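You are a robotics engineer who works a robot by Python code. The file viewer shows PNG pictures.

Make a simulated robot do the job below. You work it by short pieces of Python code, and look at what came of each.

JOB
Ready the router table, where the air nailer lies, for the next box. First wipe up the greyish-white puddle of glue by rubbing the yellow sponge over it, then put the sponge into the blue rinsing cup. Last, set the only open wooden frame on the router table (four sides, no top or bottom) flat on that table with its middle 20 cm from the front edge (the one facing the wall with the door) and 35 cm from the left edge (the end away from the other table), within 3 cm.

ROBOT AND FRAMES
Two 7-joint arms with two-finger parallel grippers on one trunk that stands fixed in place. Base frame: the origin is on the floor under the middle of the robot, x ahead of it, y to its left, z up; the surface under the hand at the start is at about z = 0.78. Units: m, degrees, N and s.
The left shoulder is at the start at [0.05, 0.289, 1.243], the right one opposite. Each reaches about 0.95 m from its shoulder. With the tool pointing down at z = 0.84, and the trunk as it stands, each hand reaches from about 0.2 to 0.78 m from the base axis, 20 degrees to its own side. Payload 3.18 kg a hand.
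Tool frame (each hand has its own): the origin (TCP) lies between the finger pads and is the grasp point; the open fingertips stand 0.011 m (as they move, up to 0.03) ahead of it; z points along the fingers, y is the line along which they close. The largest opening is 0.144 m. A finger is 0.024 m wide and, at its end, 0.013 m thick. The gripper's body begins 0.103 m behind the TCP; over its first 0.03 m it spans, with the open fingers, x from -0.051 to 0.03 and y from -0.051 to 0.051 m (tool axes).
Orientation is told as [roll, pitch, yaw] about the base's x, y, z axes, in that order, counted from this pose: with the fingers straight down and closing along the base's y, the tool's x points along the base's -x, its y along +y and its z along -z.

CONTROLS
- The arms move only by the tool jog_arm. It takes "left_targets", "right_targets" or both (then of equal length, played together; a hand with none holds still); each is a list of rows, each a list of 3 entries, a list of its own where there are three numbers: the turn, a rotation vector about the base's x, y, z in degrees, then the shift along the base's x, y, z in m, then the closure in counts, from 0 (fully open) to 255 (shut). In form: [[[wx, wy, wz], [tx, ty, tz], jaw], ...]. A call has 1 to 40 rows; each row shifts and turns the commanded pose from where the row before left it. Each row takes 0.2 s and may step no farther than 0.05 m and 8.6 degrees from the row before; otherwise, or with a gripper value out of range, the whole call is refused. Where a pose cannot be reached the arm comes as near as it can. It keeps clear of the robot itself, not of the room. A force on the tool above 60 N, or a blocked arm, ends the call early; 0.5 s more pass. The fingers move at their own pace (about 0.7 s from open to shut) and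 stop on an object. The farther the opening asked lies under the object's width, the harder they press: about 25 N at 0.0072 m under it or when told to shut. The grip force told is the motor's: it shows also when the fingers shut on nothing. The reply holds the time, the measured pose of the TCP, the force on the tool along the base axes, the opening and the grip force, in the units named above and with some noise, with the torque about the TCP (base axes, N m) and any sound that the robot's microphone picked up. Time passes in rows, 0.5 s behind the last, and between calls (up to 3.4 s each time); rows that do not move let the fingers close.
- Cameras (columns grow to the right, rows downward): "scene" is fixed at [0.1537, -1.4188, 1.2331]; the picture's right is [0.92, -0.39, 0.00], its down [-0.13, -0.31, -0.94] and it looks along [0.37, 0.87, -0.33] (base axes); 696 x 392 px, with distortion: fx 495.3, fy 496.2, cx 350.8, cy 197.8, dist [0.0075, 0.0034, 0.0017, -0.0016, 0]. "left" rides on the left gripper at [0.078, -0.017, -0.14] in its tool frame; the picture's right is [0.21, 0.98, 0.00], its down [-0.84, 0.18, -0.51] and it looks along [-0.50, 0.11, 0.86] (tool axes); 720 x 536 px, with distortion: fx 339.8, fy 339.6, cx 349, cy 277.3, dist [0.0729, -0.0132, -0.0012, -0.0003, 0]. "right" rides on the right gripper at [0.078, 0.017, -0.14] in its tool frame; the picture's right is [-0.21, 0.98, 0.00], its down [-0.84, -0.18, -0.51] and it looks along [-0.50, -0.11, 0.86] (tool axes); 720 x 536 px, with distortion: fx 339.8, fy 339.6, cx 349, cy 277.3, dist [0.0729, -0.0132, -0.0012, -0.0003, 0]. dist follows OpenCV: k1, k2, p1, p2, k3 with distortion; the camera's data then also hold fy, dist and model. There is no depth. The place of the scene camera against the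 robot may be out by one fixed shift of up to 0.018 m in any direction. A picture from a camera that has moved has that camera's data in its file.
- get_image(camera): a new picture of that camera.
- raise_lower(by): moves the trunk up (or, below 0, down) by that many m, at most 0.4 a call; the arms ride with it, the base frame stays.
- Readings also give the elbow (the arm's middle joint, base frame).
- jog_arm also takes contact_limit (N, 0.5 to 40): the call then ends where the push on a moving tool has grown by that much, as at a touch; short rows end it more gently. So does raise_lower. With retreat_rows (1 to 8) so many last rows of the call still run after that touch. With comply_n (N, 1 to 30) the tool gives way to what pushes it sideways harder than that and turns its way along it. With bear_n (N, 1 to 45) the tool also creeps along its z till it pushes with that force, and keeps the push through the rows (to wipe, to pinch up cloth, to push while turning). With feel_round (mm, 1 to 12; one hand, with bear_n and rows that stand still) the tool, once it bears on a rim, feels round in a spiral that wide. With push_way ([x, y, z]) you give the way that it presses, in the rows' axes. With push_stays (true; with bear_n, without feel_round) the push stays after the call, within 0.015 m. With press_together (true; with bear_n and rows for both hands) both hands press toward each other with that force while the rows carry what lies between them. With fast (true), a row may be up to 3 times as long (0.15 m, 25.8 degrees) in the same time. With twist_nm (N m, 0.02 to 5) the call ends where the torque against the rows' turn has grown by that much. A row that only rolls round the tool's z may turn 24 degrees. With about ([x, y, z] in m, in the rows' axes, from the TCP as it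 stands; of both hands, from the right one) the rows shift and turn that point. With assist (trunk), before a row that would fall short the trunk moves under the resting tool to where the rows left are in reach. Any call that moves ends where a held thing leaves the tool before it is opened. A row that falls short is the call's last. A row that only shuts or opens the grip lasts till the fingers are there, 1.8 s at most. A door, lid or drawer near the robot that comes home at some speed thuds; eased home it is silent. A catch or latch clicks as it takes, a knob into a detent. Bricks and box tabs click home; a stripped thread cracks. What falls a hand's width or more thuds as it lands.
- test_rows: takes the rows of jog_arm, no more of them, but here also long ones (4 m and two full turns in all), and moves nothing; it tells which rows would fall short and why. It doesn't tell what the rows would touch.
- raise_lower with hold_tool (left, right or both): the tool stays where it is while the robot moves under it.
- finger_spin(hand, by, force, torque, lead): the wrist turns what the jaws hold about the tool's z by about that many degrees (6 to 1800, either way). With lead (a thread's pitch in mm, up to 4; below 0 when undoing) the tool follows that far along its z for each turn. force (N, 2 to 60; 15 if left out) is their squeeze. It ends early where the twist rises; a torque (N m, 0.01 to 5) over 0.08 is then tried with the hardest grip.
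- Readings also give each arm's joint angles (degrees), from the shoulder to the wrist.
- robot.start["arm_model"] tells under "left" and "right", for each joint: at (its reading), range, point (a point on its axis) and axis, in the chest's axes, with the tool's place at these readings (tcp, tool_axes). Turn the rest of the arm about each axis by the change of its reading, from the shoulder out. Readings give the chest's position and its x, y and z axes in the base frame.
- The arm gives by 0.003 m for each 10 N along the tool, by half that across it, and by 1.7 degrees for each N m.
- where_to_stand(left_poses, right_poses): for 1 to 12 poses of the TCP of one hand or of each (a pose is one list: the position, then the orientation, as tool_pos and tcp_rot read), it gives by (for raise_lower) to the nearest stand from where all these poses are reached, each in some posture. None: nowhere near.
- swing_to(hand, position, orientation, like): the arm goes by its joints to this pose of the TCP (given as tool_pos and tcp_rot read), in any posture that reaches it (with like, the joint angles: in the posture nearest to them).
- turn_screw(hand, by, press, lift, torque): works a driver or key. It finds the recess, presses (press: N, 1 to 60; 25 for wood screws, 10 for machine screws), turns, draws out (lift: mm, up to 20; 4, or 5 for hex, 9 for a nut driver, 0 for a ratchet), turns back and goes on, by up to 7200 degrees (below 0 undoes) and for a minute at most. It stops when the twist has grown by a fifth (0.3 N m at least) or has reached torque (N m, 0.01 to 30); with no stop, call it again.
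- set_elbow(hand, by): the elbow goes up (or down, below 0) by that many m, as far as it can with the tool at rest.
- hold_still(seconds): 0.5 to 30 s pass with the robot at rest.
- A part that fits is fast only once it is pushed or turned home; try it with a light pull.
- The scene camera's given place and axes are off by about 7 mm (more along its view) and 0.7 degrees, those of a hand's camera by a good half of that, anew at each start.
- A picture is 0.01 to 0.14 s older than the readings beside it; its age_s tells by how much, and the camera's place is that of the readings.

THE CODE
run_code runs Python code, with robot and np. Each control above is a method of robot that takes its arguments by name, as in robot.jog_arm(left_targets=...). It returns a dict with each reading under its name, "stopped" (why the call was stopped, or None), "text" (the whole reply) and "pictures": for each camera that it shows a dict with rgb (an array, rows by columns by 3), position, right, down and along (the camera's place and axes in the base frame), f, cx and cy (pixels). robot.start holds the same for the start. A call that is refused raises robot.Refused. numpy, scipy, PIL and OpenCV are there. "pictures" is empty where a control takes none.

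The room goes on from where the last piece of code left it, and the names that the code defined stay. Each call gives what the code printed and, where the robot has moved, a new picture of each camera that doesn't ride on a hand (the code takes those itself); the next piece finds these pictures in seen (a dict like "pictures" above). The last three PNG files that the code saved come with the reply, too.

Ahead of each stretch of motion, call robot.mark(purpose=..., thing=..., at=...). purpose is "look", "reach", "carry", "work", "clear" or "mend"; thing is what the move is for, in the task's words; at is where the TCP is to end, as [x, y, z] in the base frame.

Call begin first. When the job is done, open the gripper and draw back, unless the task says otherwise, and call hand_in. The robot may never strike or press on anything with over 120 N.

Request:
begin()

```text
The code runs in /workdir/runs/start0.
time_s: 0.0
left_tool_pos: [0.4153, -0.0541, 1.1465]
left_tcp_rot: [-0.1, 0.1, 0.3]
left_ft_force: [-0.5, -0.3, -0.6]
left_wrist_torque: [0.02, -0.01, -0.02]
left_gripper_width: 0.1441
left_grip_force: 0.0
left_joint angles: [112.9, 3.7, -89.8, 93.7, -102.5, 109.6, -125.1]
left_elbow: [0.3862, 0.2799, 1.383]
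right_tool_pos: [0.3844, -0.5537, 1.1474]
right_tcp_rot: [-0.1, 0.0, 0.0]
right_ft_force: [-0.2, 0.1, -0.3]
right_wrist_torque: [0.0, 0.01, 0.01]
right_gripper_width: 0.1438
right_grip_force: 0.1
right_joint angles: [95.3, -12.8, 69.6, 109.9, 24.3, 138.8, 26.8]
right_elbow: [0.4096, -0.2398, 1.2891]
trunk travel left (down, up): [-0.322, 0.047]
chest position: [0.0312, 0.0001, 1.2435]
chest axes: [[1.0, 0.0004, -0.0021], [-0.0004, 1.0, 0.0], [0.0021, 0.0, 1.0]]
at 0 s; pictures: scene
```

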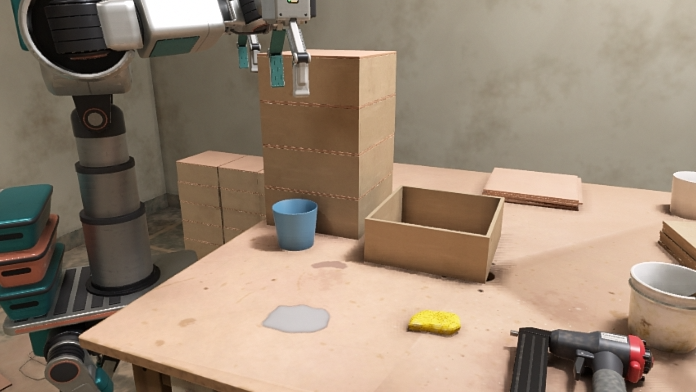

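```python
from PIL import Image
import cv2
print(robot.start.keys())
print(robot.start['arm_model'])
P={}
for c in ['scene','left','right']:
    r=robot.get_image(camera=c)
    p=r['pictures'][c]; P[c]=p
    print(c,{k:v for k,v in p.items() if k!='rgb'})
    im=Image.fromarray(p['rgb']); im=im.resize((im.width*2,im.height*2),Image.LANCZOS); im.save(c+'0.png')
```

```text
dict_keys(['stopped', 'text', 'time_s', 'left_tool_pos', 'left_tcp_rot', 'left_ft_force', 'left_wrist_torque', 'left_gripper_width', 'left_grip_force', 'left_joint angles', 'left_elbow', 'right_tool_pos', 'right_tcp_rot', 'right_ft_force', 'right_wrist_torque', 'right_gripper_width', 'right_grip_force', 'right_joint angles', 'right_elbow', 'trunk travel left (down, up)', 'chest position', 'chest axes', 'pictures', 'arm_model'])
{'left': {'at': [112.94, 3.74, -89.82, 93.73, -102.5, 109.62, -125.11], 'range': [[-66.0, 170.0], [-23.0, 147.0], [-147.0, 147.0], [2.0, 144.0], [-164.0, 164.0], [-164.0, 164.0], [-172.0, 172.0]], 'point': [[0.02, 0.2156, 0.0], [0.02, 0.2886, 0.0], [0.1204, 0.2957, 0.0425], [0.3564, 0.2811, 0.1424], [0.385, 0.1736, 0.155], [0.3848, -0.0549, 0.1556], [0.3849, -0.055, 0.1006]], 'axis': [[0.0, -1.0, 0.0], [-0.3897, 0.0, 0.9209], [-0.919, -0.0652, -0.3889], [0.3899, -0.0031, -0.9208], [0.001, 1.0, -0.0029], [0.706, 0.5009, 0.5007], [-0.0017, 0.0012, 1.0]], 'slides': [False, False, False, False, False, False, False], 'tcp': [0.3852, -0.0552, -0.0954], 'tool_axes': [[-1.0, -0.0031, -0.0017], [-0.0031, 1.0, -0.0012], [0.0017, -0.0012, -1.0]]}, 'right': {'at': [95.34, -12.79, 69.55, 109.93, 24.29, 138.78, 26.8], 'range': [[-66.0, 170.0], [-23.0, 147.0], [-147.0, 147.0], [2.0, 144.0], [-164.0, 164.0], [-164.0, 164.0], [-172.0, 172.0]], 'point': [[0.02, -0.2157, 0.0], [0.02, -0.2886, 0.0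], [0.126, -0.2644, 0.0099], [0.3789, -0.2366, 0.0445], [0.3913, -0.3403, 0.0848], [0.353, -0.5538, 0.1566], [0.3532, -0.5539, 0.1016]], 'axis': [[0.0, -1.0, 0.0], [0.093, 0.0, -0.9957], [0.971, 0.2213, 0.0907], [0.1641, -0.3407, -0.9257], [-0.1674, -0.9345, 0.3142], [0.3921, -0.7731, -0.4986], [0.0025, -0.0009, -1.0]], 'slides': [False, False, False, False, False, False, False], 'tcp': [0.3536, -0.554, -0.0944], 'tool_axes': [[-1.0, -0.0006, -0.0025], [-0.0006, 1.0, -0.0008], [0.0025, -0.0009, -1.0]]}}
scene {'position': array([ 0.1537, -1.4188,  1.2331]), 'right': array([ 0.9217, -0.388 ,  0.    ]), 'down': array([-0.1286, -0.3056, -0.9434]), 'along': array([ 0.366 ,  0.8695, -0.3316]), 'f': 495.3, 'cx': 350.8, 'cy': 197.8, 'fy': 496.2, 'dist': array([ 0.0075,  0.0034,  0.0017, -0.0016,  0.    ]), 'model': 'radial', 'age_s': 0.04}
left {'position': array([ 0.3363, -0.0719,  1.2868]), 'right': array([-0.2112,  0.9774, -0.0016]), 'down': array([0.8422, 0.1829, 0.5073]), 'along': array([ 0.4962,  0.1058, -0.8617]), 'f': 339.8, 'cx': 349.0, 'cy': 277.3, 'fy': 339.6, 'dist': array([ 0.0729, -0.0132, -0.0012, -0.0003,  0.    ]), 'model': 'radial', 'age_s': 0.033}
right {'position': array([ 0.3064, -0.537 ,  1.288 ]), 'right': array([ 0.2064,  0.9785, -0.0017]), 'down': array([ 0.8429, -0.1769,  0.5082]), 'along': array([ 0.4969, -0.1064, -0.8613]), 'f': 339.8, 'cx': 349.0, 'cy': 277.3, 'fy': 339.6, 'dist': array([ 0.0729, -0.0132, -0.0012, -0.0003,  0.    ]), 'model': 'radial', 'age_s': 0.048}
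at 0 s; pictures: scene0.png, left0.png, right0.png
```

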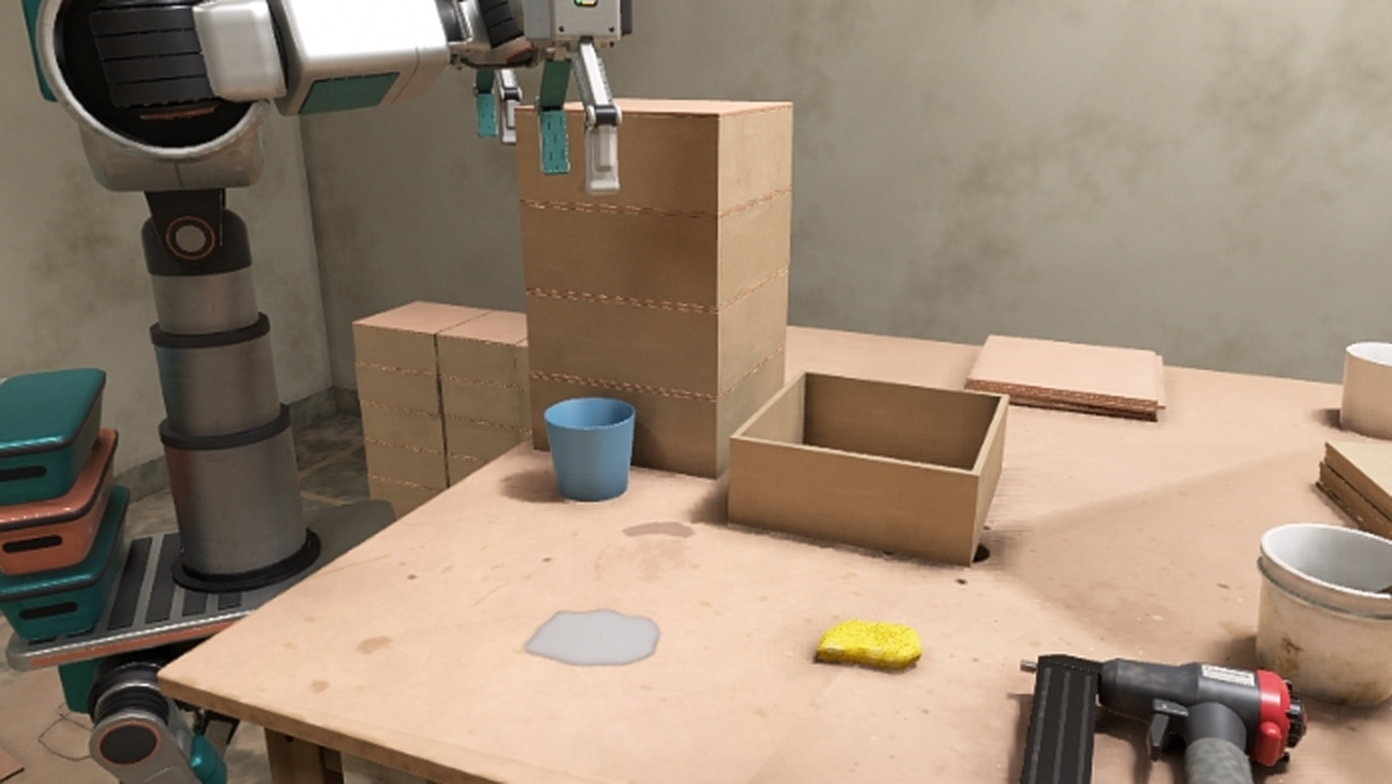

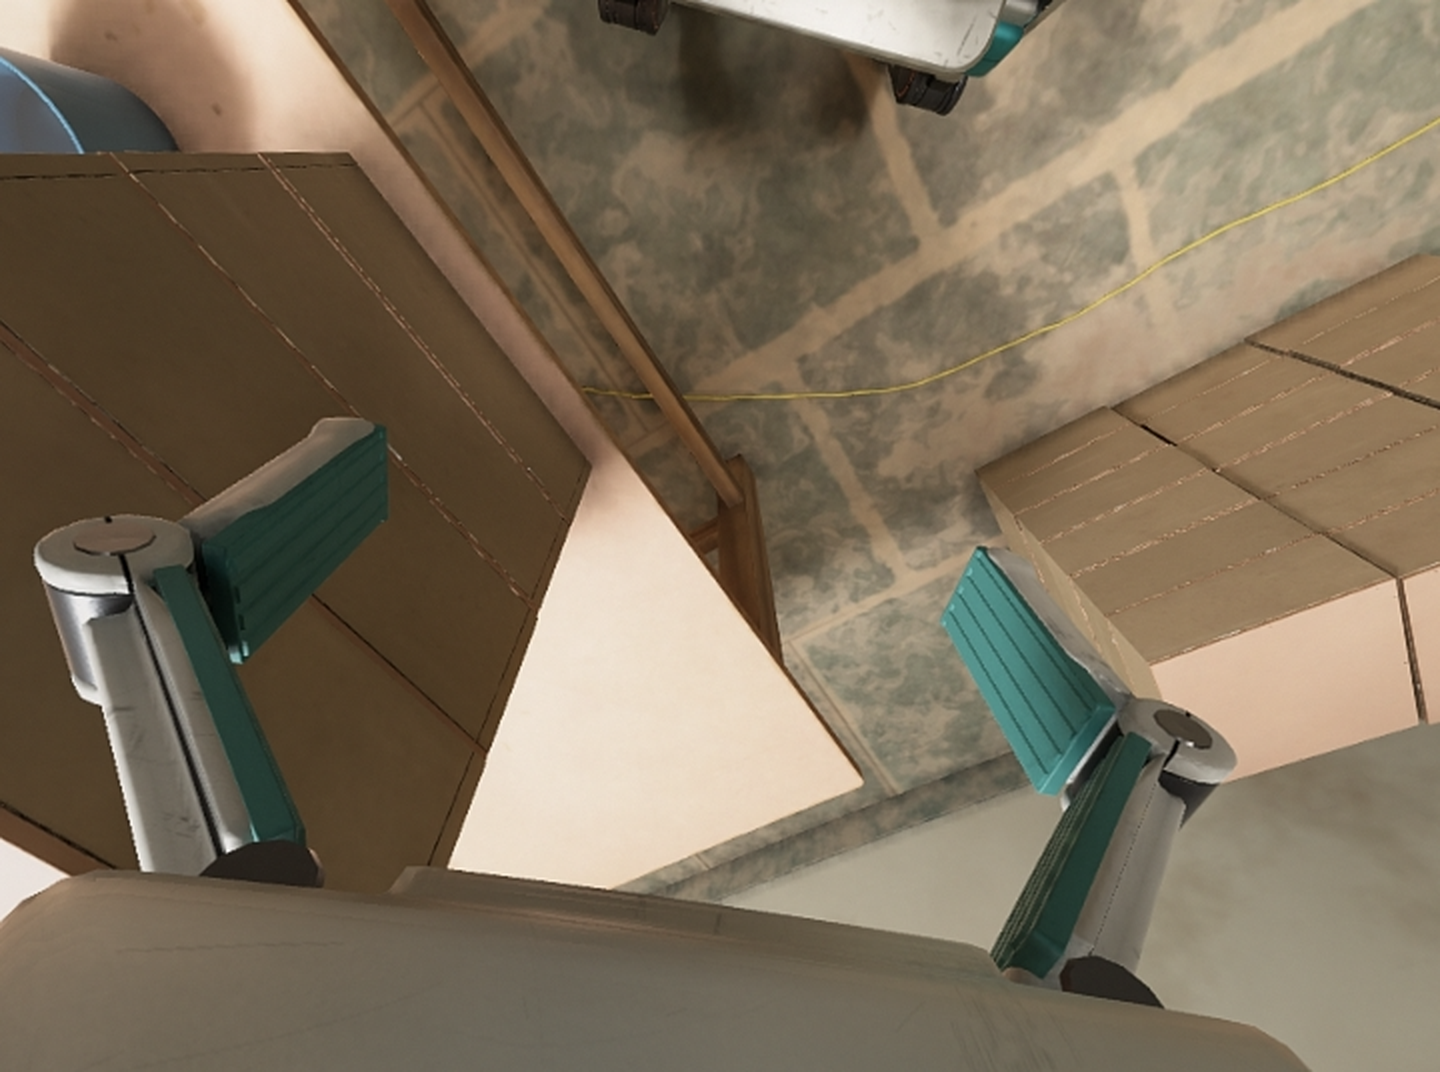

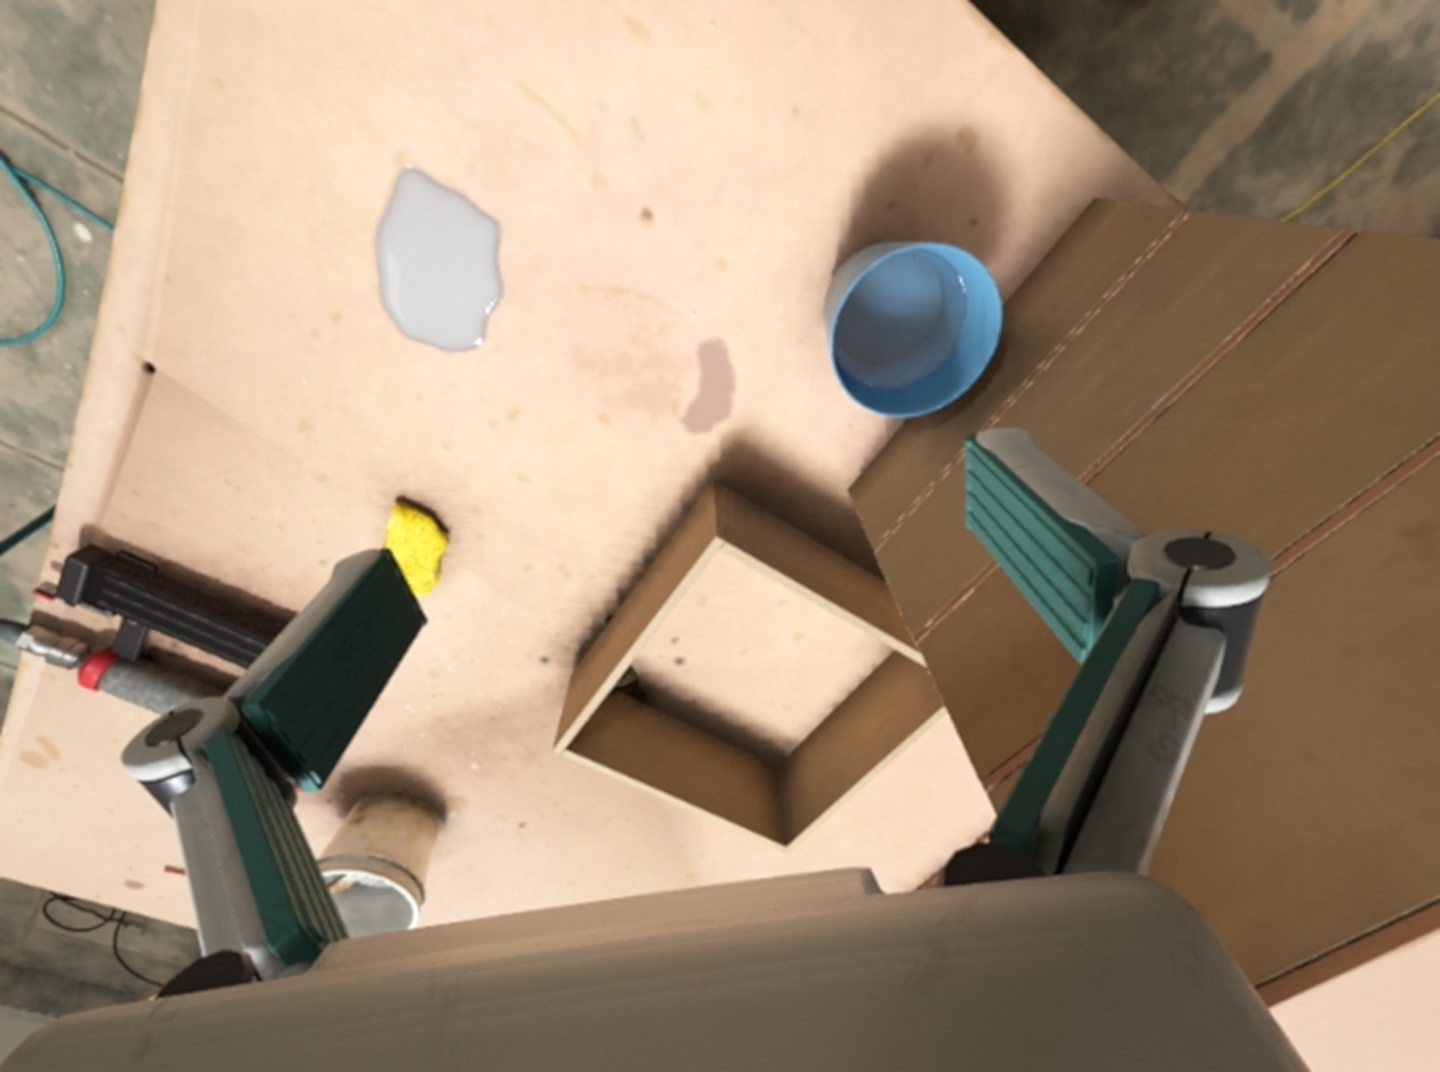

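```python
def ray(p,u,v):
    K=np.array([[p['f'],0,p['cx']],[0,p['fy'],p['cy']],[0,0,1]])
    x,y=cv2.undistortPoints(np.array([[[u,v]]],float),K,np.array(p['dist']))[0,0]
    d=x*p['right']+y*p['down']+p['along']; return np.array(p['position']),d/np.linalg.norm(d)
def onz(p,u,v,z):
    o,d=ray(p,u,v); return o+d*(z-o[2])/d[2]
def proj(p,X):
    X=np.atleast_2d(np.array(X,float))-p['position']
    c=np.stack([X@p['right'],X@p['down'],X@p['along']],1)
    K=np.array([[p['f'],0,p['cx']],[0,p['fy'],p['cy']],[0,0,1]])
    return cv2.projectPoints(c,np.zeros(3),np.zeros(3),K,np.array(p['dist']))[0][:,0]
def tri(*rs):
    A=np.zeros((3,3));b=np.zeros(3)
    for o,d in rs:
        M=np.eye(3)-np.outer(d,d);A+=M;b+=M@o
    X=np.linalg.solve(A,b)
    return X,[np.linalg.norm(np.cross(X-o,d)) for o,d in rs]
np.set_printoptions(precision=4,suppress=True)
S,Lf,R=P['scene'],P['left'],P['right']
h=lambda u,v:((u-0.5)/2,(v-0.5)/2)
for n,s,r in [('frame top near-left',(730,436),(720,540)),('frame top near-right',(978,474),(556,749)),('frame top far-right',(1008,396),(786,848)),('frame bottom near-left',(727,523),(714,481)),('stack bottom',(717,478),(849,489)),('spot',(411,577),(646,214)),('hole',(961,581),(544,660)),('stack bot L',(533,448),(1096,198))]:
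    print(n,tri(ray(S,*h(*s)),ray(R,*h(*r))))
def crop(p,box,s,name):
    im=Image.fromarray(p['rgb']).crop(box); im.resize((im.width*s,im.height*s),Image.BICUBIC).save(name)
crop(S,(240,180,520,350),5,'a.png')
crop(R,(160,60,520,440),4,'b.png')
```

```text
frame top near-left (array([ 0.5415, -0.5717,  0.8635]), [np.float64(0.0006378625486098971), np.float64(0.0006378625486098139)])
frame top near-right (array([ 0.7123, -0.7482,  0.8655]), [np.float64(0.0017418405616270837), np.float64(0.0017418405616272256)])
frame top far-right (array([ 0.8877, -0.5746,  0.8611]), [np.float64(0.0015430002115525473), np.float64(0.0015430002115526004)])
frame bottom near-left (array([ 0.5382, -0.5737,  0.7677]), [np.float64(0.0006895530879191055), np.float64(0.0006895530879193149)])
stack bottom (array([ 0.5721, -0.4648,  0.7667]), [np.float64(0.0017942308236388407), np.float64(0.0017942308236389049)])
spot (array([ 0.2781, -0.5769,  0.7789]), [np.float64(0.058440397804902476), np.float64(0.058440397804902504)])
hole (array([ 0.6868, -0.7703,  0.7716]), [np.float64(0.0017216082134926694), np.float64(0.001721608213492346)])
stack bot L (array([ 0.398 , -0.2878,  0.7648]), [np.float64(0.004220593170665726), np.float64(0.004220593170665646)])
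at 0 s; pictures: a.png, b.png
```

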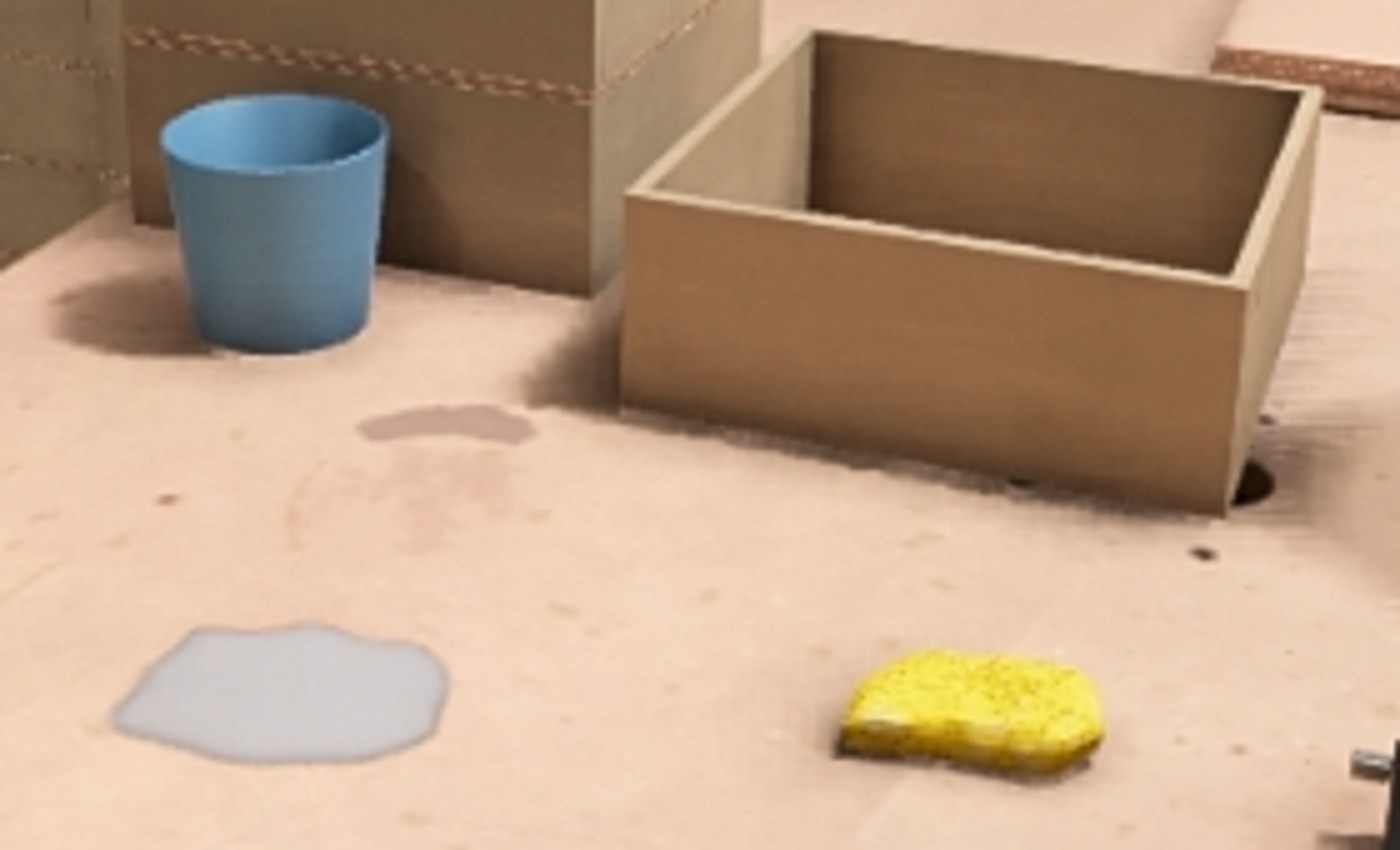

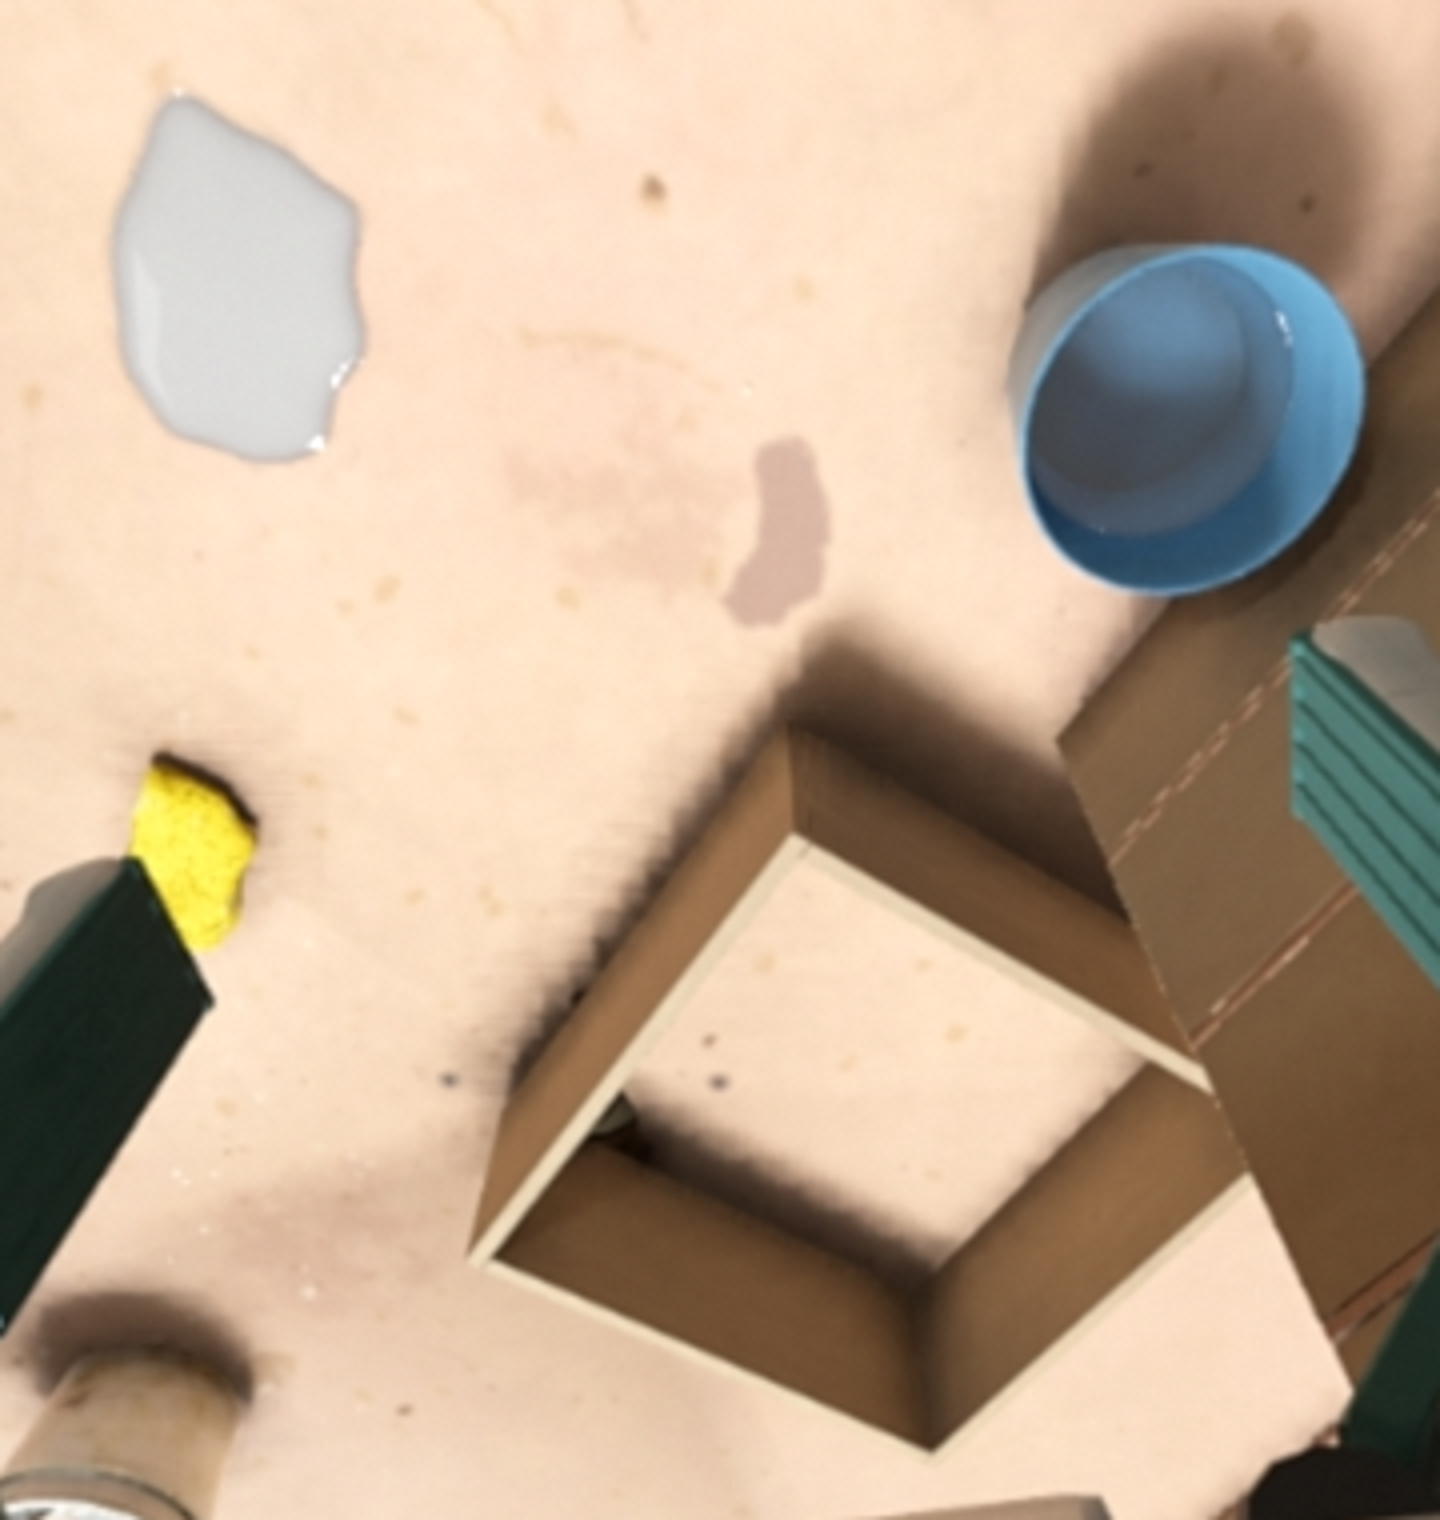

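```python
def ortho(p,z,x0,x1,y0,y1,res,name=None,grid=0.1):
    # picture: right = +x, up = +y
    xs=np.arange(x0,x1,res);ys=np.arange(y1,y0,-res)
    X,Y=np.meshgrid(xs,ys);Q=np.stack([X.ravel(),Y.ravel(),np.full(X.size,z)],1)
    D=Q-p['position'];c=np.stack([D@p['right'],D@p['down'],D@p['along']],1)
    a=c[:,0]/c[:,2];b=c[:,1]/c[:,2];r2=a*a+b*b;k1,k2,p1,p2,_=p['dist']
    f=1+k1*r2+k2*r2*r2
    u=p['f']*(a*f+2*p1*a*b+p2*(r2+2*a*a))+p['cx'];v=p['fy']*(b*f+p1*(r2+2*b*b)+2*p2*a*b)+p['cy']
    bad=(c[:,2]<0.02)|(r2>2.5);u[bad]=-9;v[bad]=-9
    im=cv2.remap(np.ascontiguousarray(p['rgb']),u.reshape(X.shape).astype('f'),v.reshape(X.shape).astype('f'),cv2.INTER_CUBIC)
    if grid:
        for g in np.arange(np.ceil(x0/grid)*grid,x1,grid):
            i=int(round((g-x0)/res));cv2.line(im,(i,0),(i,im.shape[0]),(0,160,0),1);cv2.putText(im,'%.2f'%g,(i+2,14),0,0.45,(0,0,255),1)
        for g in np.arange(np.ceil(y0/grid)*grid,y1,grid):
            j=int(round((y1-g)/res));cv2.line(im,(0,j),(im.shape[1],j),(0,160,0),1);cv2.putText(im,'%.2f'%g,(2,j-2),0,0.45,(0,0,255),1)
    if name: Image.fromarray(im).save(name)
    return im
ZT=0.77
ortho(S,ZT,-0.1,1.3,-1.4,0.0,0.0013,'a.png');ortho(R,ZT,-0.1,1.3,-1.4,0.0,0.0013,'b.png');ortho(Lf,ZT,-0.1,1.3,-0.8,0.6,0.0013,'c.png')
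print(tri(ray(S,240+168/5-.4,180+499/5-.4),ray(R,160+652/4-.4,60+187/4-.4)))
print(tri(ray(S,240+110/5-.4,180+720/5-.4),ray(R,160+176/4-.4,60+92/4-.4)))
```

```text
(array([ 0.3406, -0.5813,  0.7703]), [np.float64(0.004071212980190078), np.float64(0.0040712129801901455)])
(array([ 0.2852, -0.7238,  0.7738]), [np.float64(0.003912651996595302), np.float64(0.003912651996595298)])
at 0 s; pictures: a.png, b.png, c.png
```

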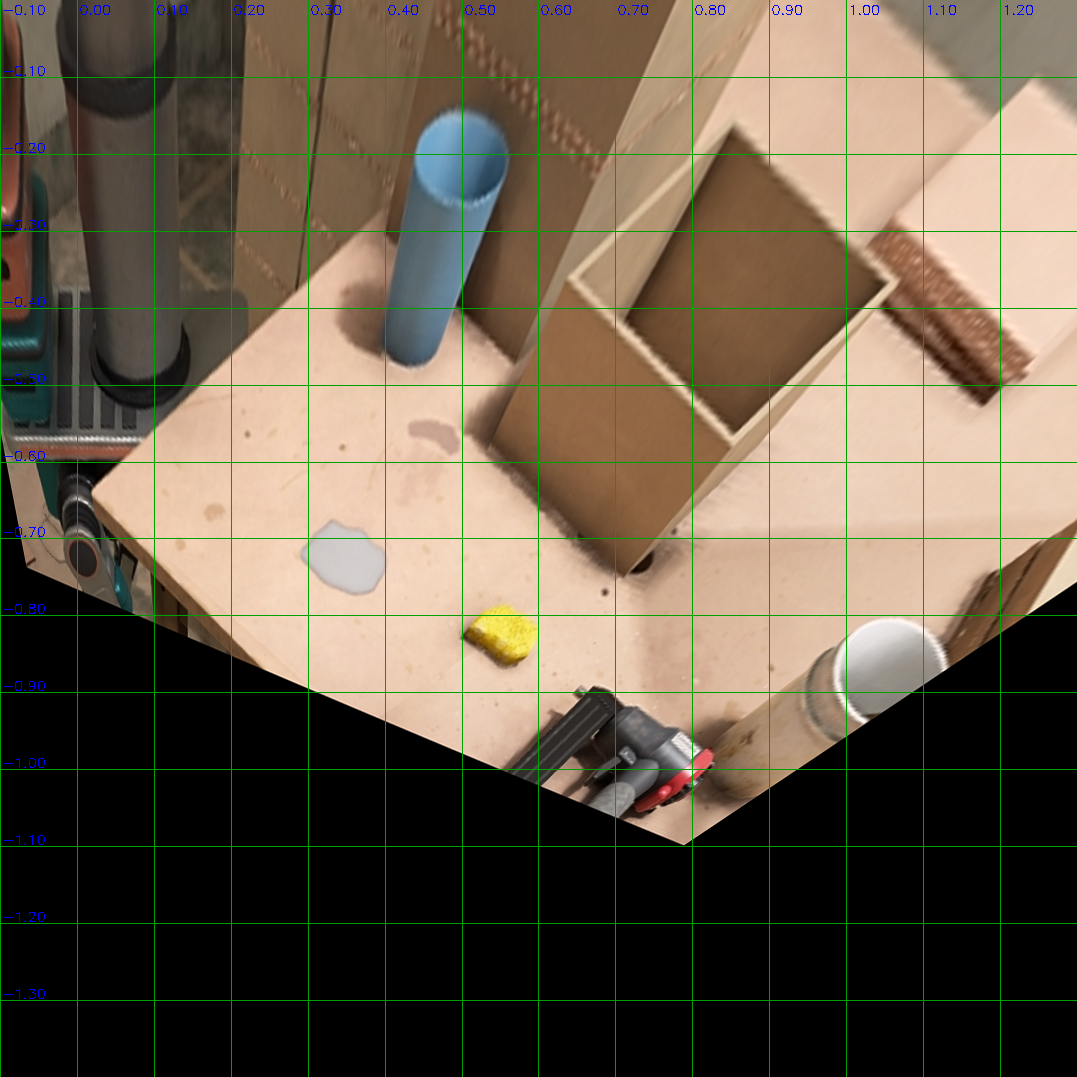

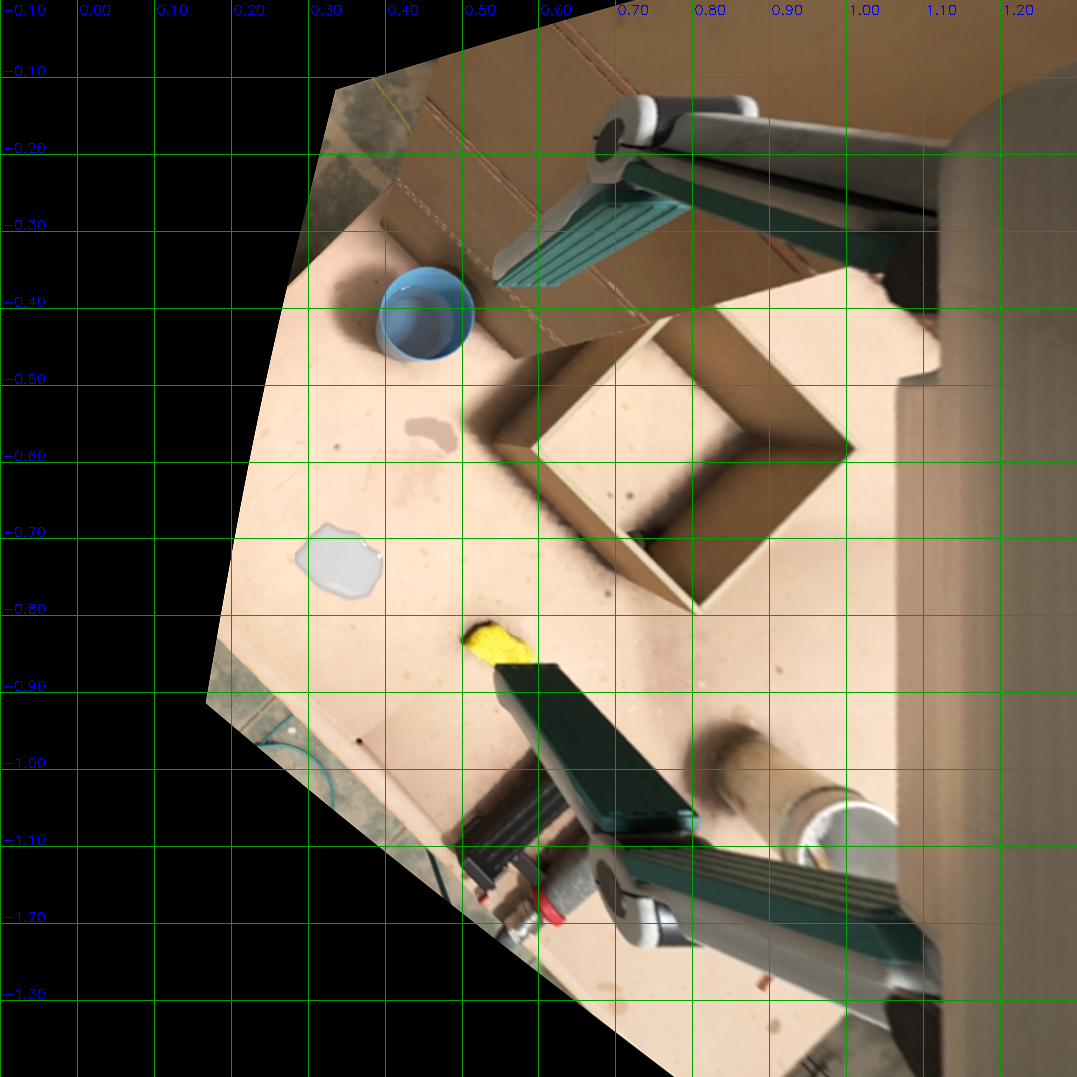

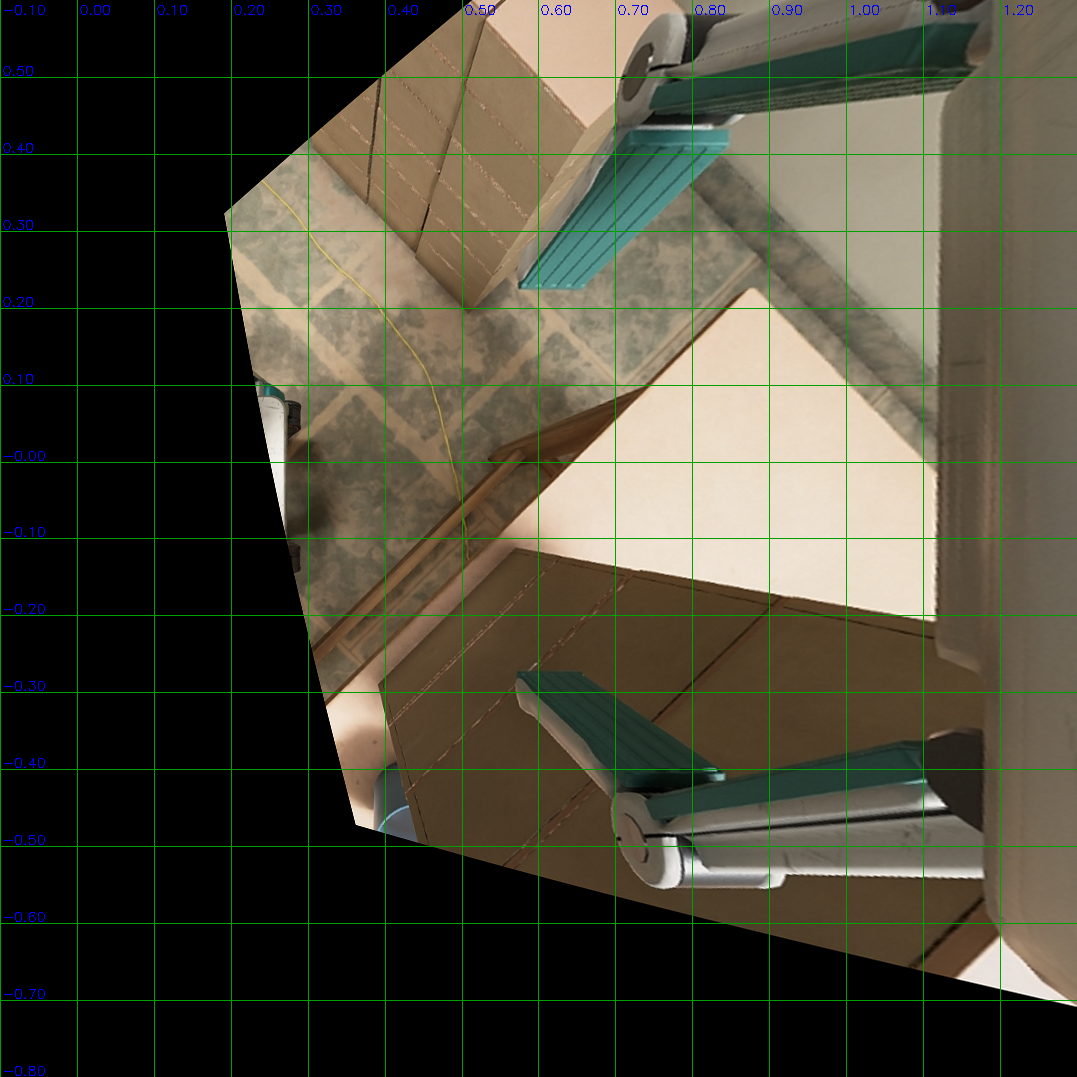

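```python
crop(S,(390,295,480,350),14,'a.png')
crop(R,(175,235,245,310),14,'b.png')
from scipy.optimize import least_squares
from scipy.spatial.transform import Rotation as Rot
rimS=[(240+u/5-.4,180+v/5-.4) for u,v in [(160,138),(200,106),(280,93),(350,102),(388,128),(350,161),(270,174),(200,166)]]
rimR=[(160+u/4-.4,60+v/4-.4) for u,v in [(1022,440),(1060,335),(1140,263),(1230,244),(1320,285),(1364,390),(1320,510),(1240,578),(1160,595),(1070,555)]]
def res(q):
    return [np.linalg.norm(onz(p,u,v,q[2])[:2]-q[:2])-q[3] for p,pts in((S,rimS),(R,rimR)) for u,v in pts]
o=least_squares(res,[0.43,-0.43,0.86,0.05]);print(o.x,np.abs(o.fun).max())
# stack top
for u,v,xy in [(718,114,(0.572,-0.465)),(516,104,(0.395,-0.29))]:
    oo,d=ray(S,*h(u,v));t=np.linalg.norm(np.array(xy)-oo[:2])/np.linalg.norm(d[:2]);print(oo+t*d)
R0=np.diag([-1.,1,-1])
def rpy2R(r): return Rot.from_euler('xyz',r,degrees=True).as_matrix()@R0
def R2rpy(M): return Rot.from_matrix(M@R0.T).as_euler('xyz',degrees=True)
for pitch in [0,-15,-30,-45]:
    print(pitch,rpy2R([0,pitch,-35])[:,2],robot.where_to_stand(right_poses=[[0.54,-0.835,0.805,0,pitch,-35]])['text'])
```

```text
[ 0.4325 -0.4291  0.8553  0.0507] 0.004456234836706013
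[ 0.5727 -0.4653  1.1697]
[ 0.4058 -0.2924  1.1743]
0 [ 0.  0. -1.] by: -0.3
-15 [ 0.212  -0.1485 -0.9659] by: -0.3
-30 [ 0.4096 -0.2868 -0.866 ] by: -0.2
-45 [ 0.5792 -0.4056 -0.7071] by: -0.2
at 0 s; pictures: scene, a.png, b.png
```

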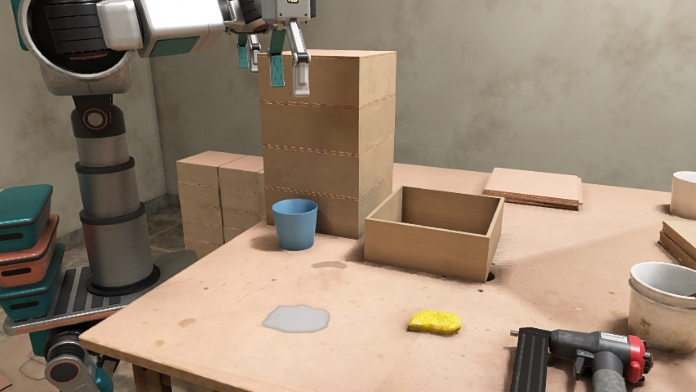

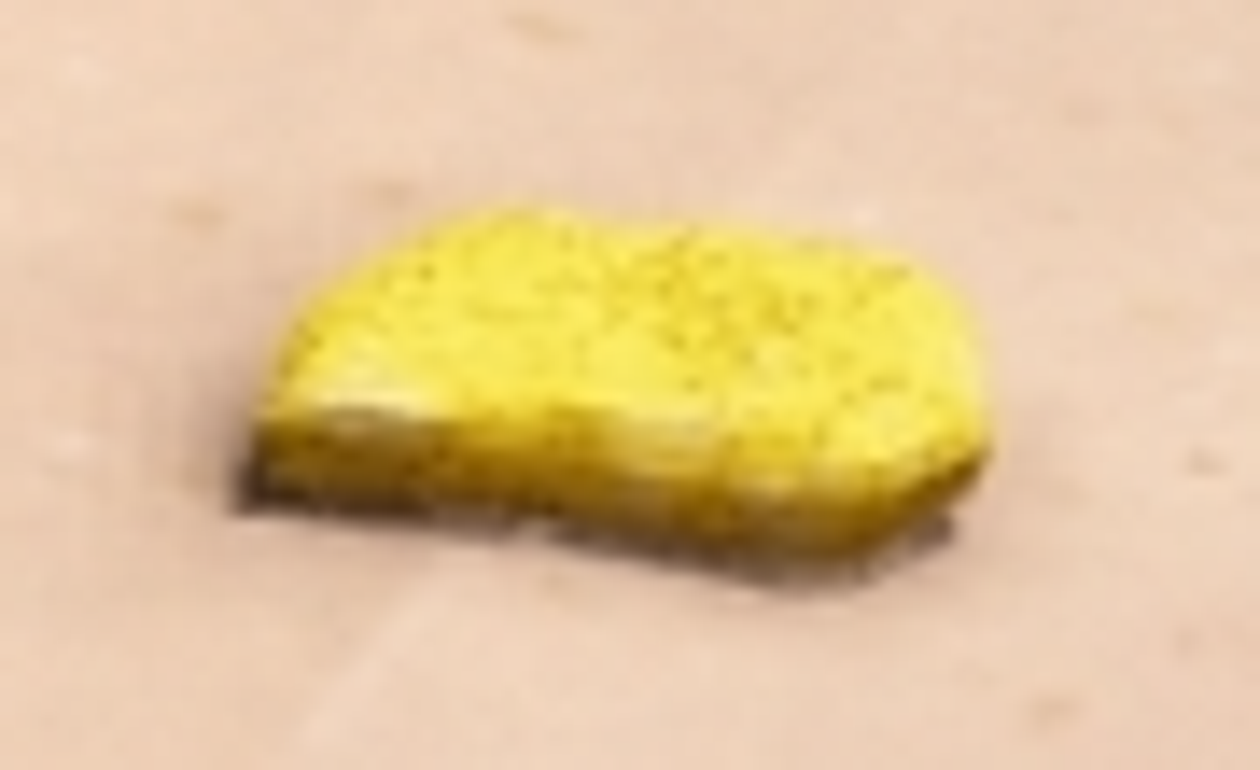

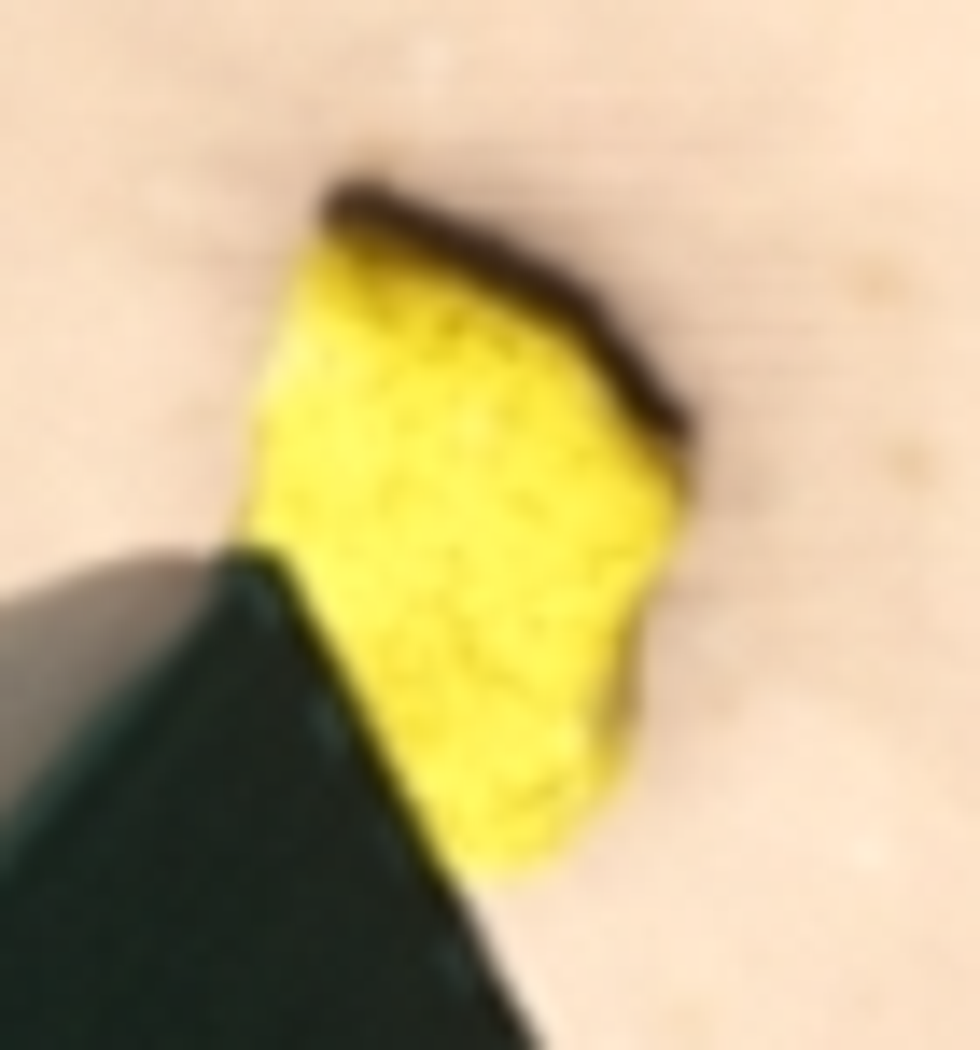

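```python
AM=robot.start['arm_model']['right']
CH=np.array(robot.start['chest position']);CA=np.array(robot.start['chest axes']).T
def fk(q,ch=None,ca=None):
    ch=CH if ch is None else ch;ca=CA if ca is None else ca
    M=np.eye(3);t=np.zeros(3);pts=[]
    for i in range(7):
        p=np.array(AM['point'][i]);a=np.array(AM['axis'][i]);a=a/np.linalg.norm(a)
        pts.append(M@p+t)
        Ri=cv2.Rodrigues(a*np.radians(q[i]-AM['at'][i]))[0]
        t=t+M@(p-Ri@p);M=M@Ri
    tcp=M@np.array(AM['tcp'])+t
    return ch+ca@tcp,ca@M@np.array(AM['tool_axes']).T,ch+np.array(pts)@ca.T
q0=np.array(robot.start['right_joint angles'])
print(fk(q0))
def row_to(p0,M0,p1,M1,j=0):
    return [list(map(float,Rot.from_matrix(M1@M0.T).as_rotvec(degrees=True))),list(map(float,np.array(p1)-p0)),j]
p0=np.array(robot.start['right_tool_pos']);M0=rpy2R(robot.start['right_tcp_rot'])
for pitch in [0,-20,-30,-40]:
    r=robot.test_rows(right_targets=[row_to(p0,M0,[0.54,-0.835,0.80],rpy2R([0,pitch,-35]))])
    print(pitch,r)
```

```text
(array([ 0.385 , -0.5536,  1.1479]), array([[-1.    , -0.0016, -0.0002],
       [-0.0016,  1.    , -0.    ],
       [ 0.0002,  0.0001, -1.    ]]), array([[ 0.0513, -0.2156,  1.2435],
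       [ 0.0513, -0.2885,  1.2435],
       [ 0.1573, -0.2642,  1.2531],
       [ 0.4103, -0.2363,  1.2869],
       [ 0.423 , -0.34  ,  1.3271],
       [ 0.3851, -0.5536,  1.3989],
       [ 0.3852, -0.5537,  1.3439]]))
0 {'stopped': None, 'text': 'right hand would fall short: row 1 (row 1: the arm is stretched; short by 0.069 m and 6.0 degrees; the last pose is in reach with the trunk moved by -0.15 m; with assist the robot looks for a place from which the rows are in reach)', 'right hand would fall short': 'row 1 (row 1: the arm is stretched; short by 0.069 m and 6.0 degrees; the last pose is in reach with the trunk moved by -0.15 m; with assist the robot looks for a place from which the rows are in reach)', 'pictures': {}}
-20 {'stopped': None, 'text': 'every row is in reach', 'every row is in reach': '', 'pictures': {}}
-30 {'stopped': None, 'text': 'every row is in reach', 'every row is in reach': '', 'pictures': {}}
-40 {'stopped': None, 'text': 'every row is in reach', 'every row is in reach': '', 'pictures': {}}
at 0 s; pictures: scene
```

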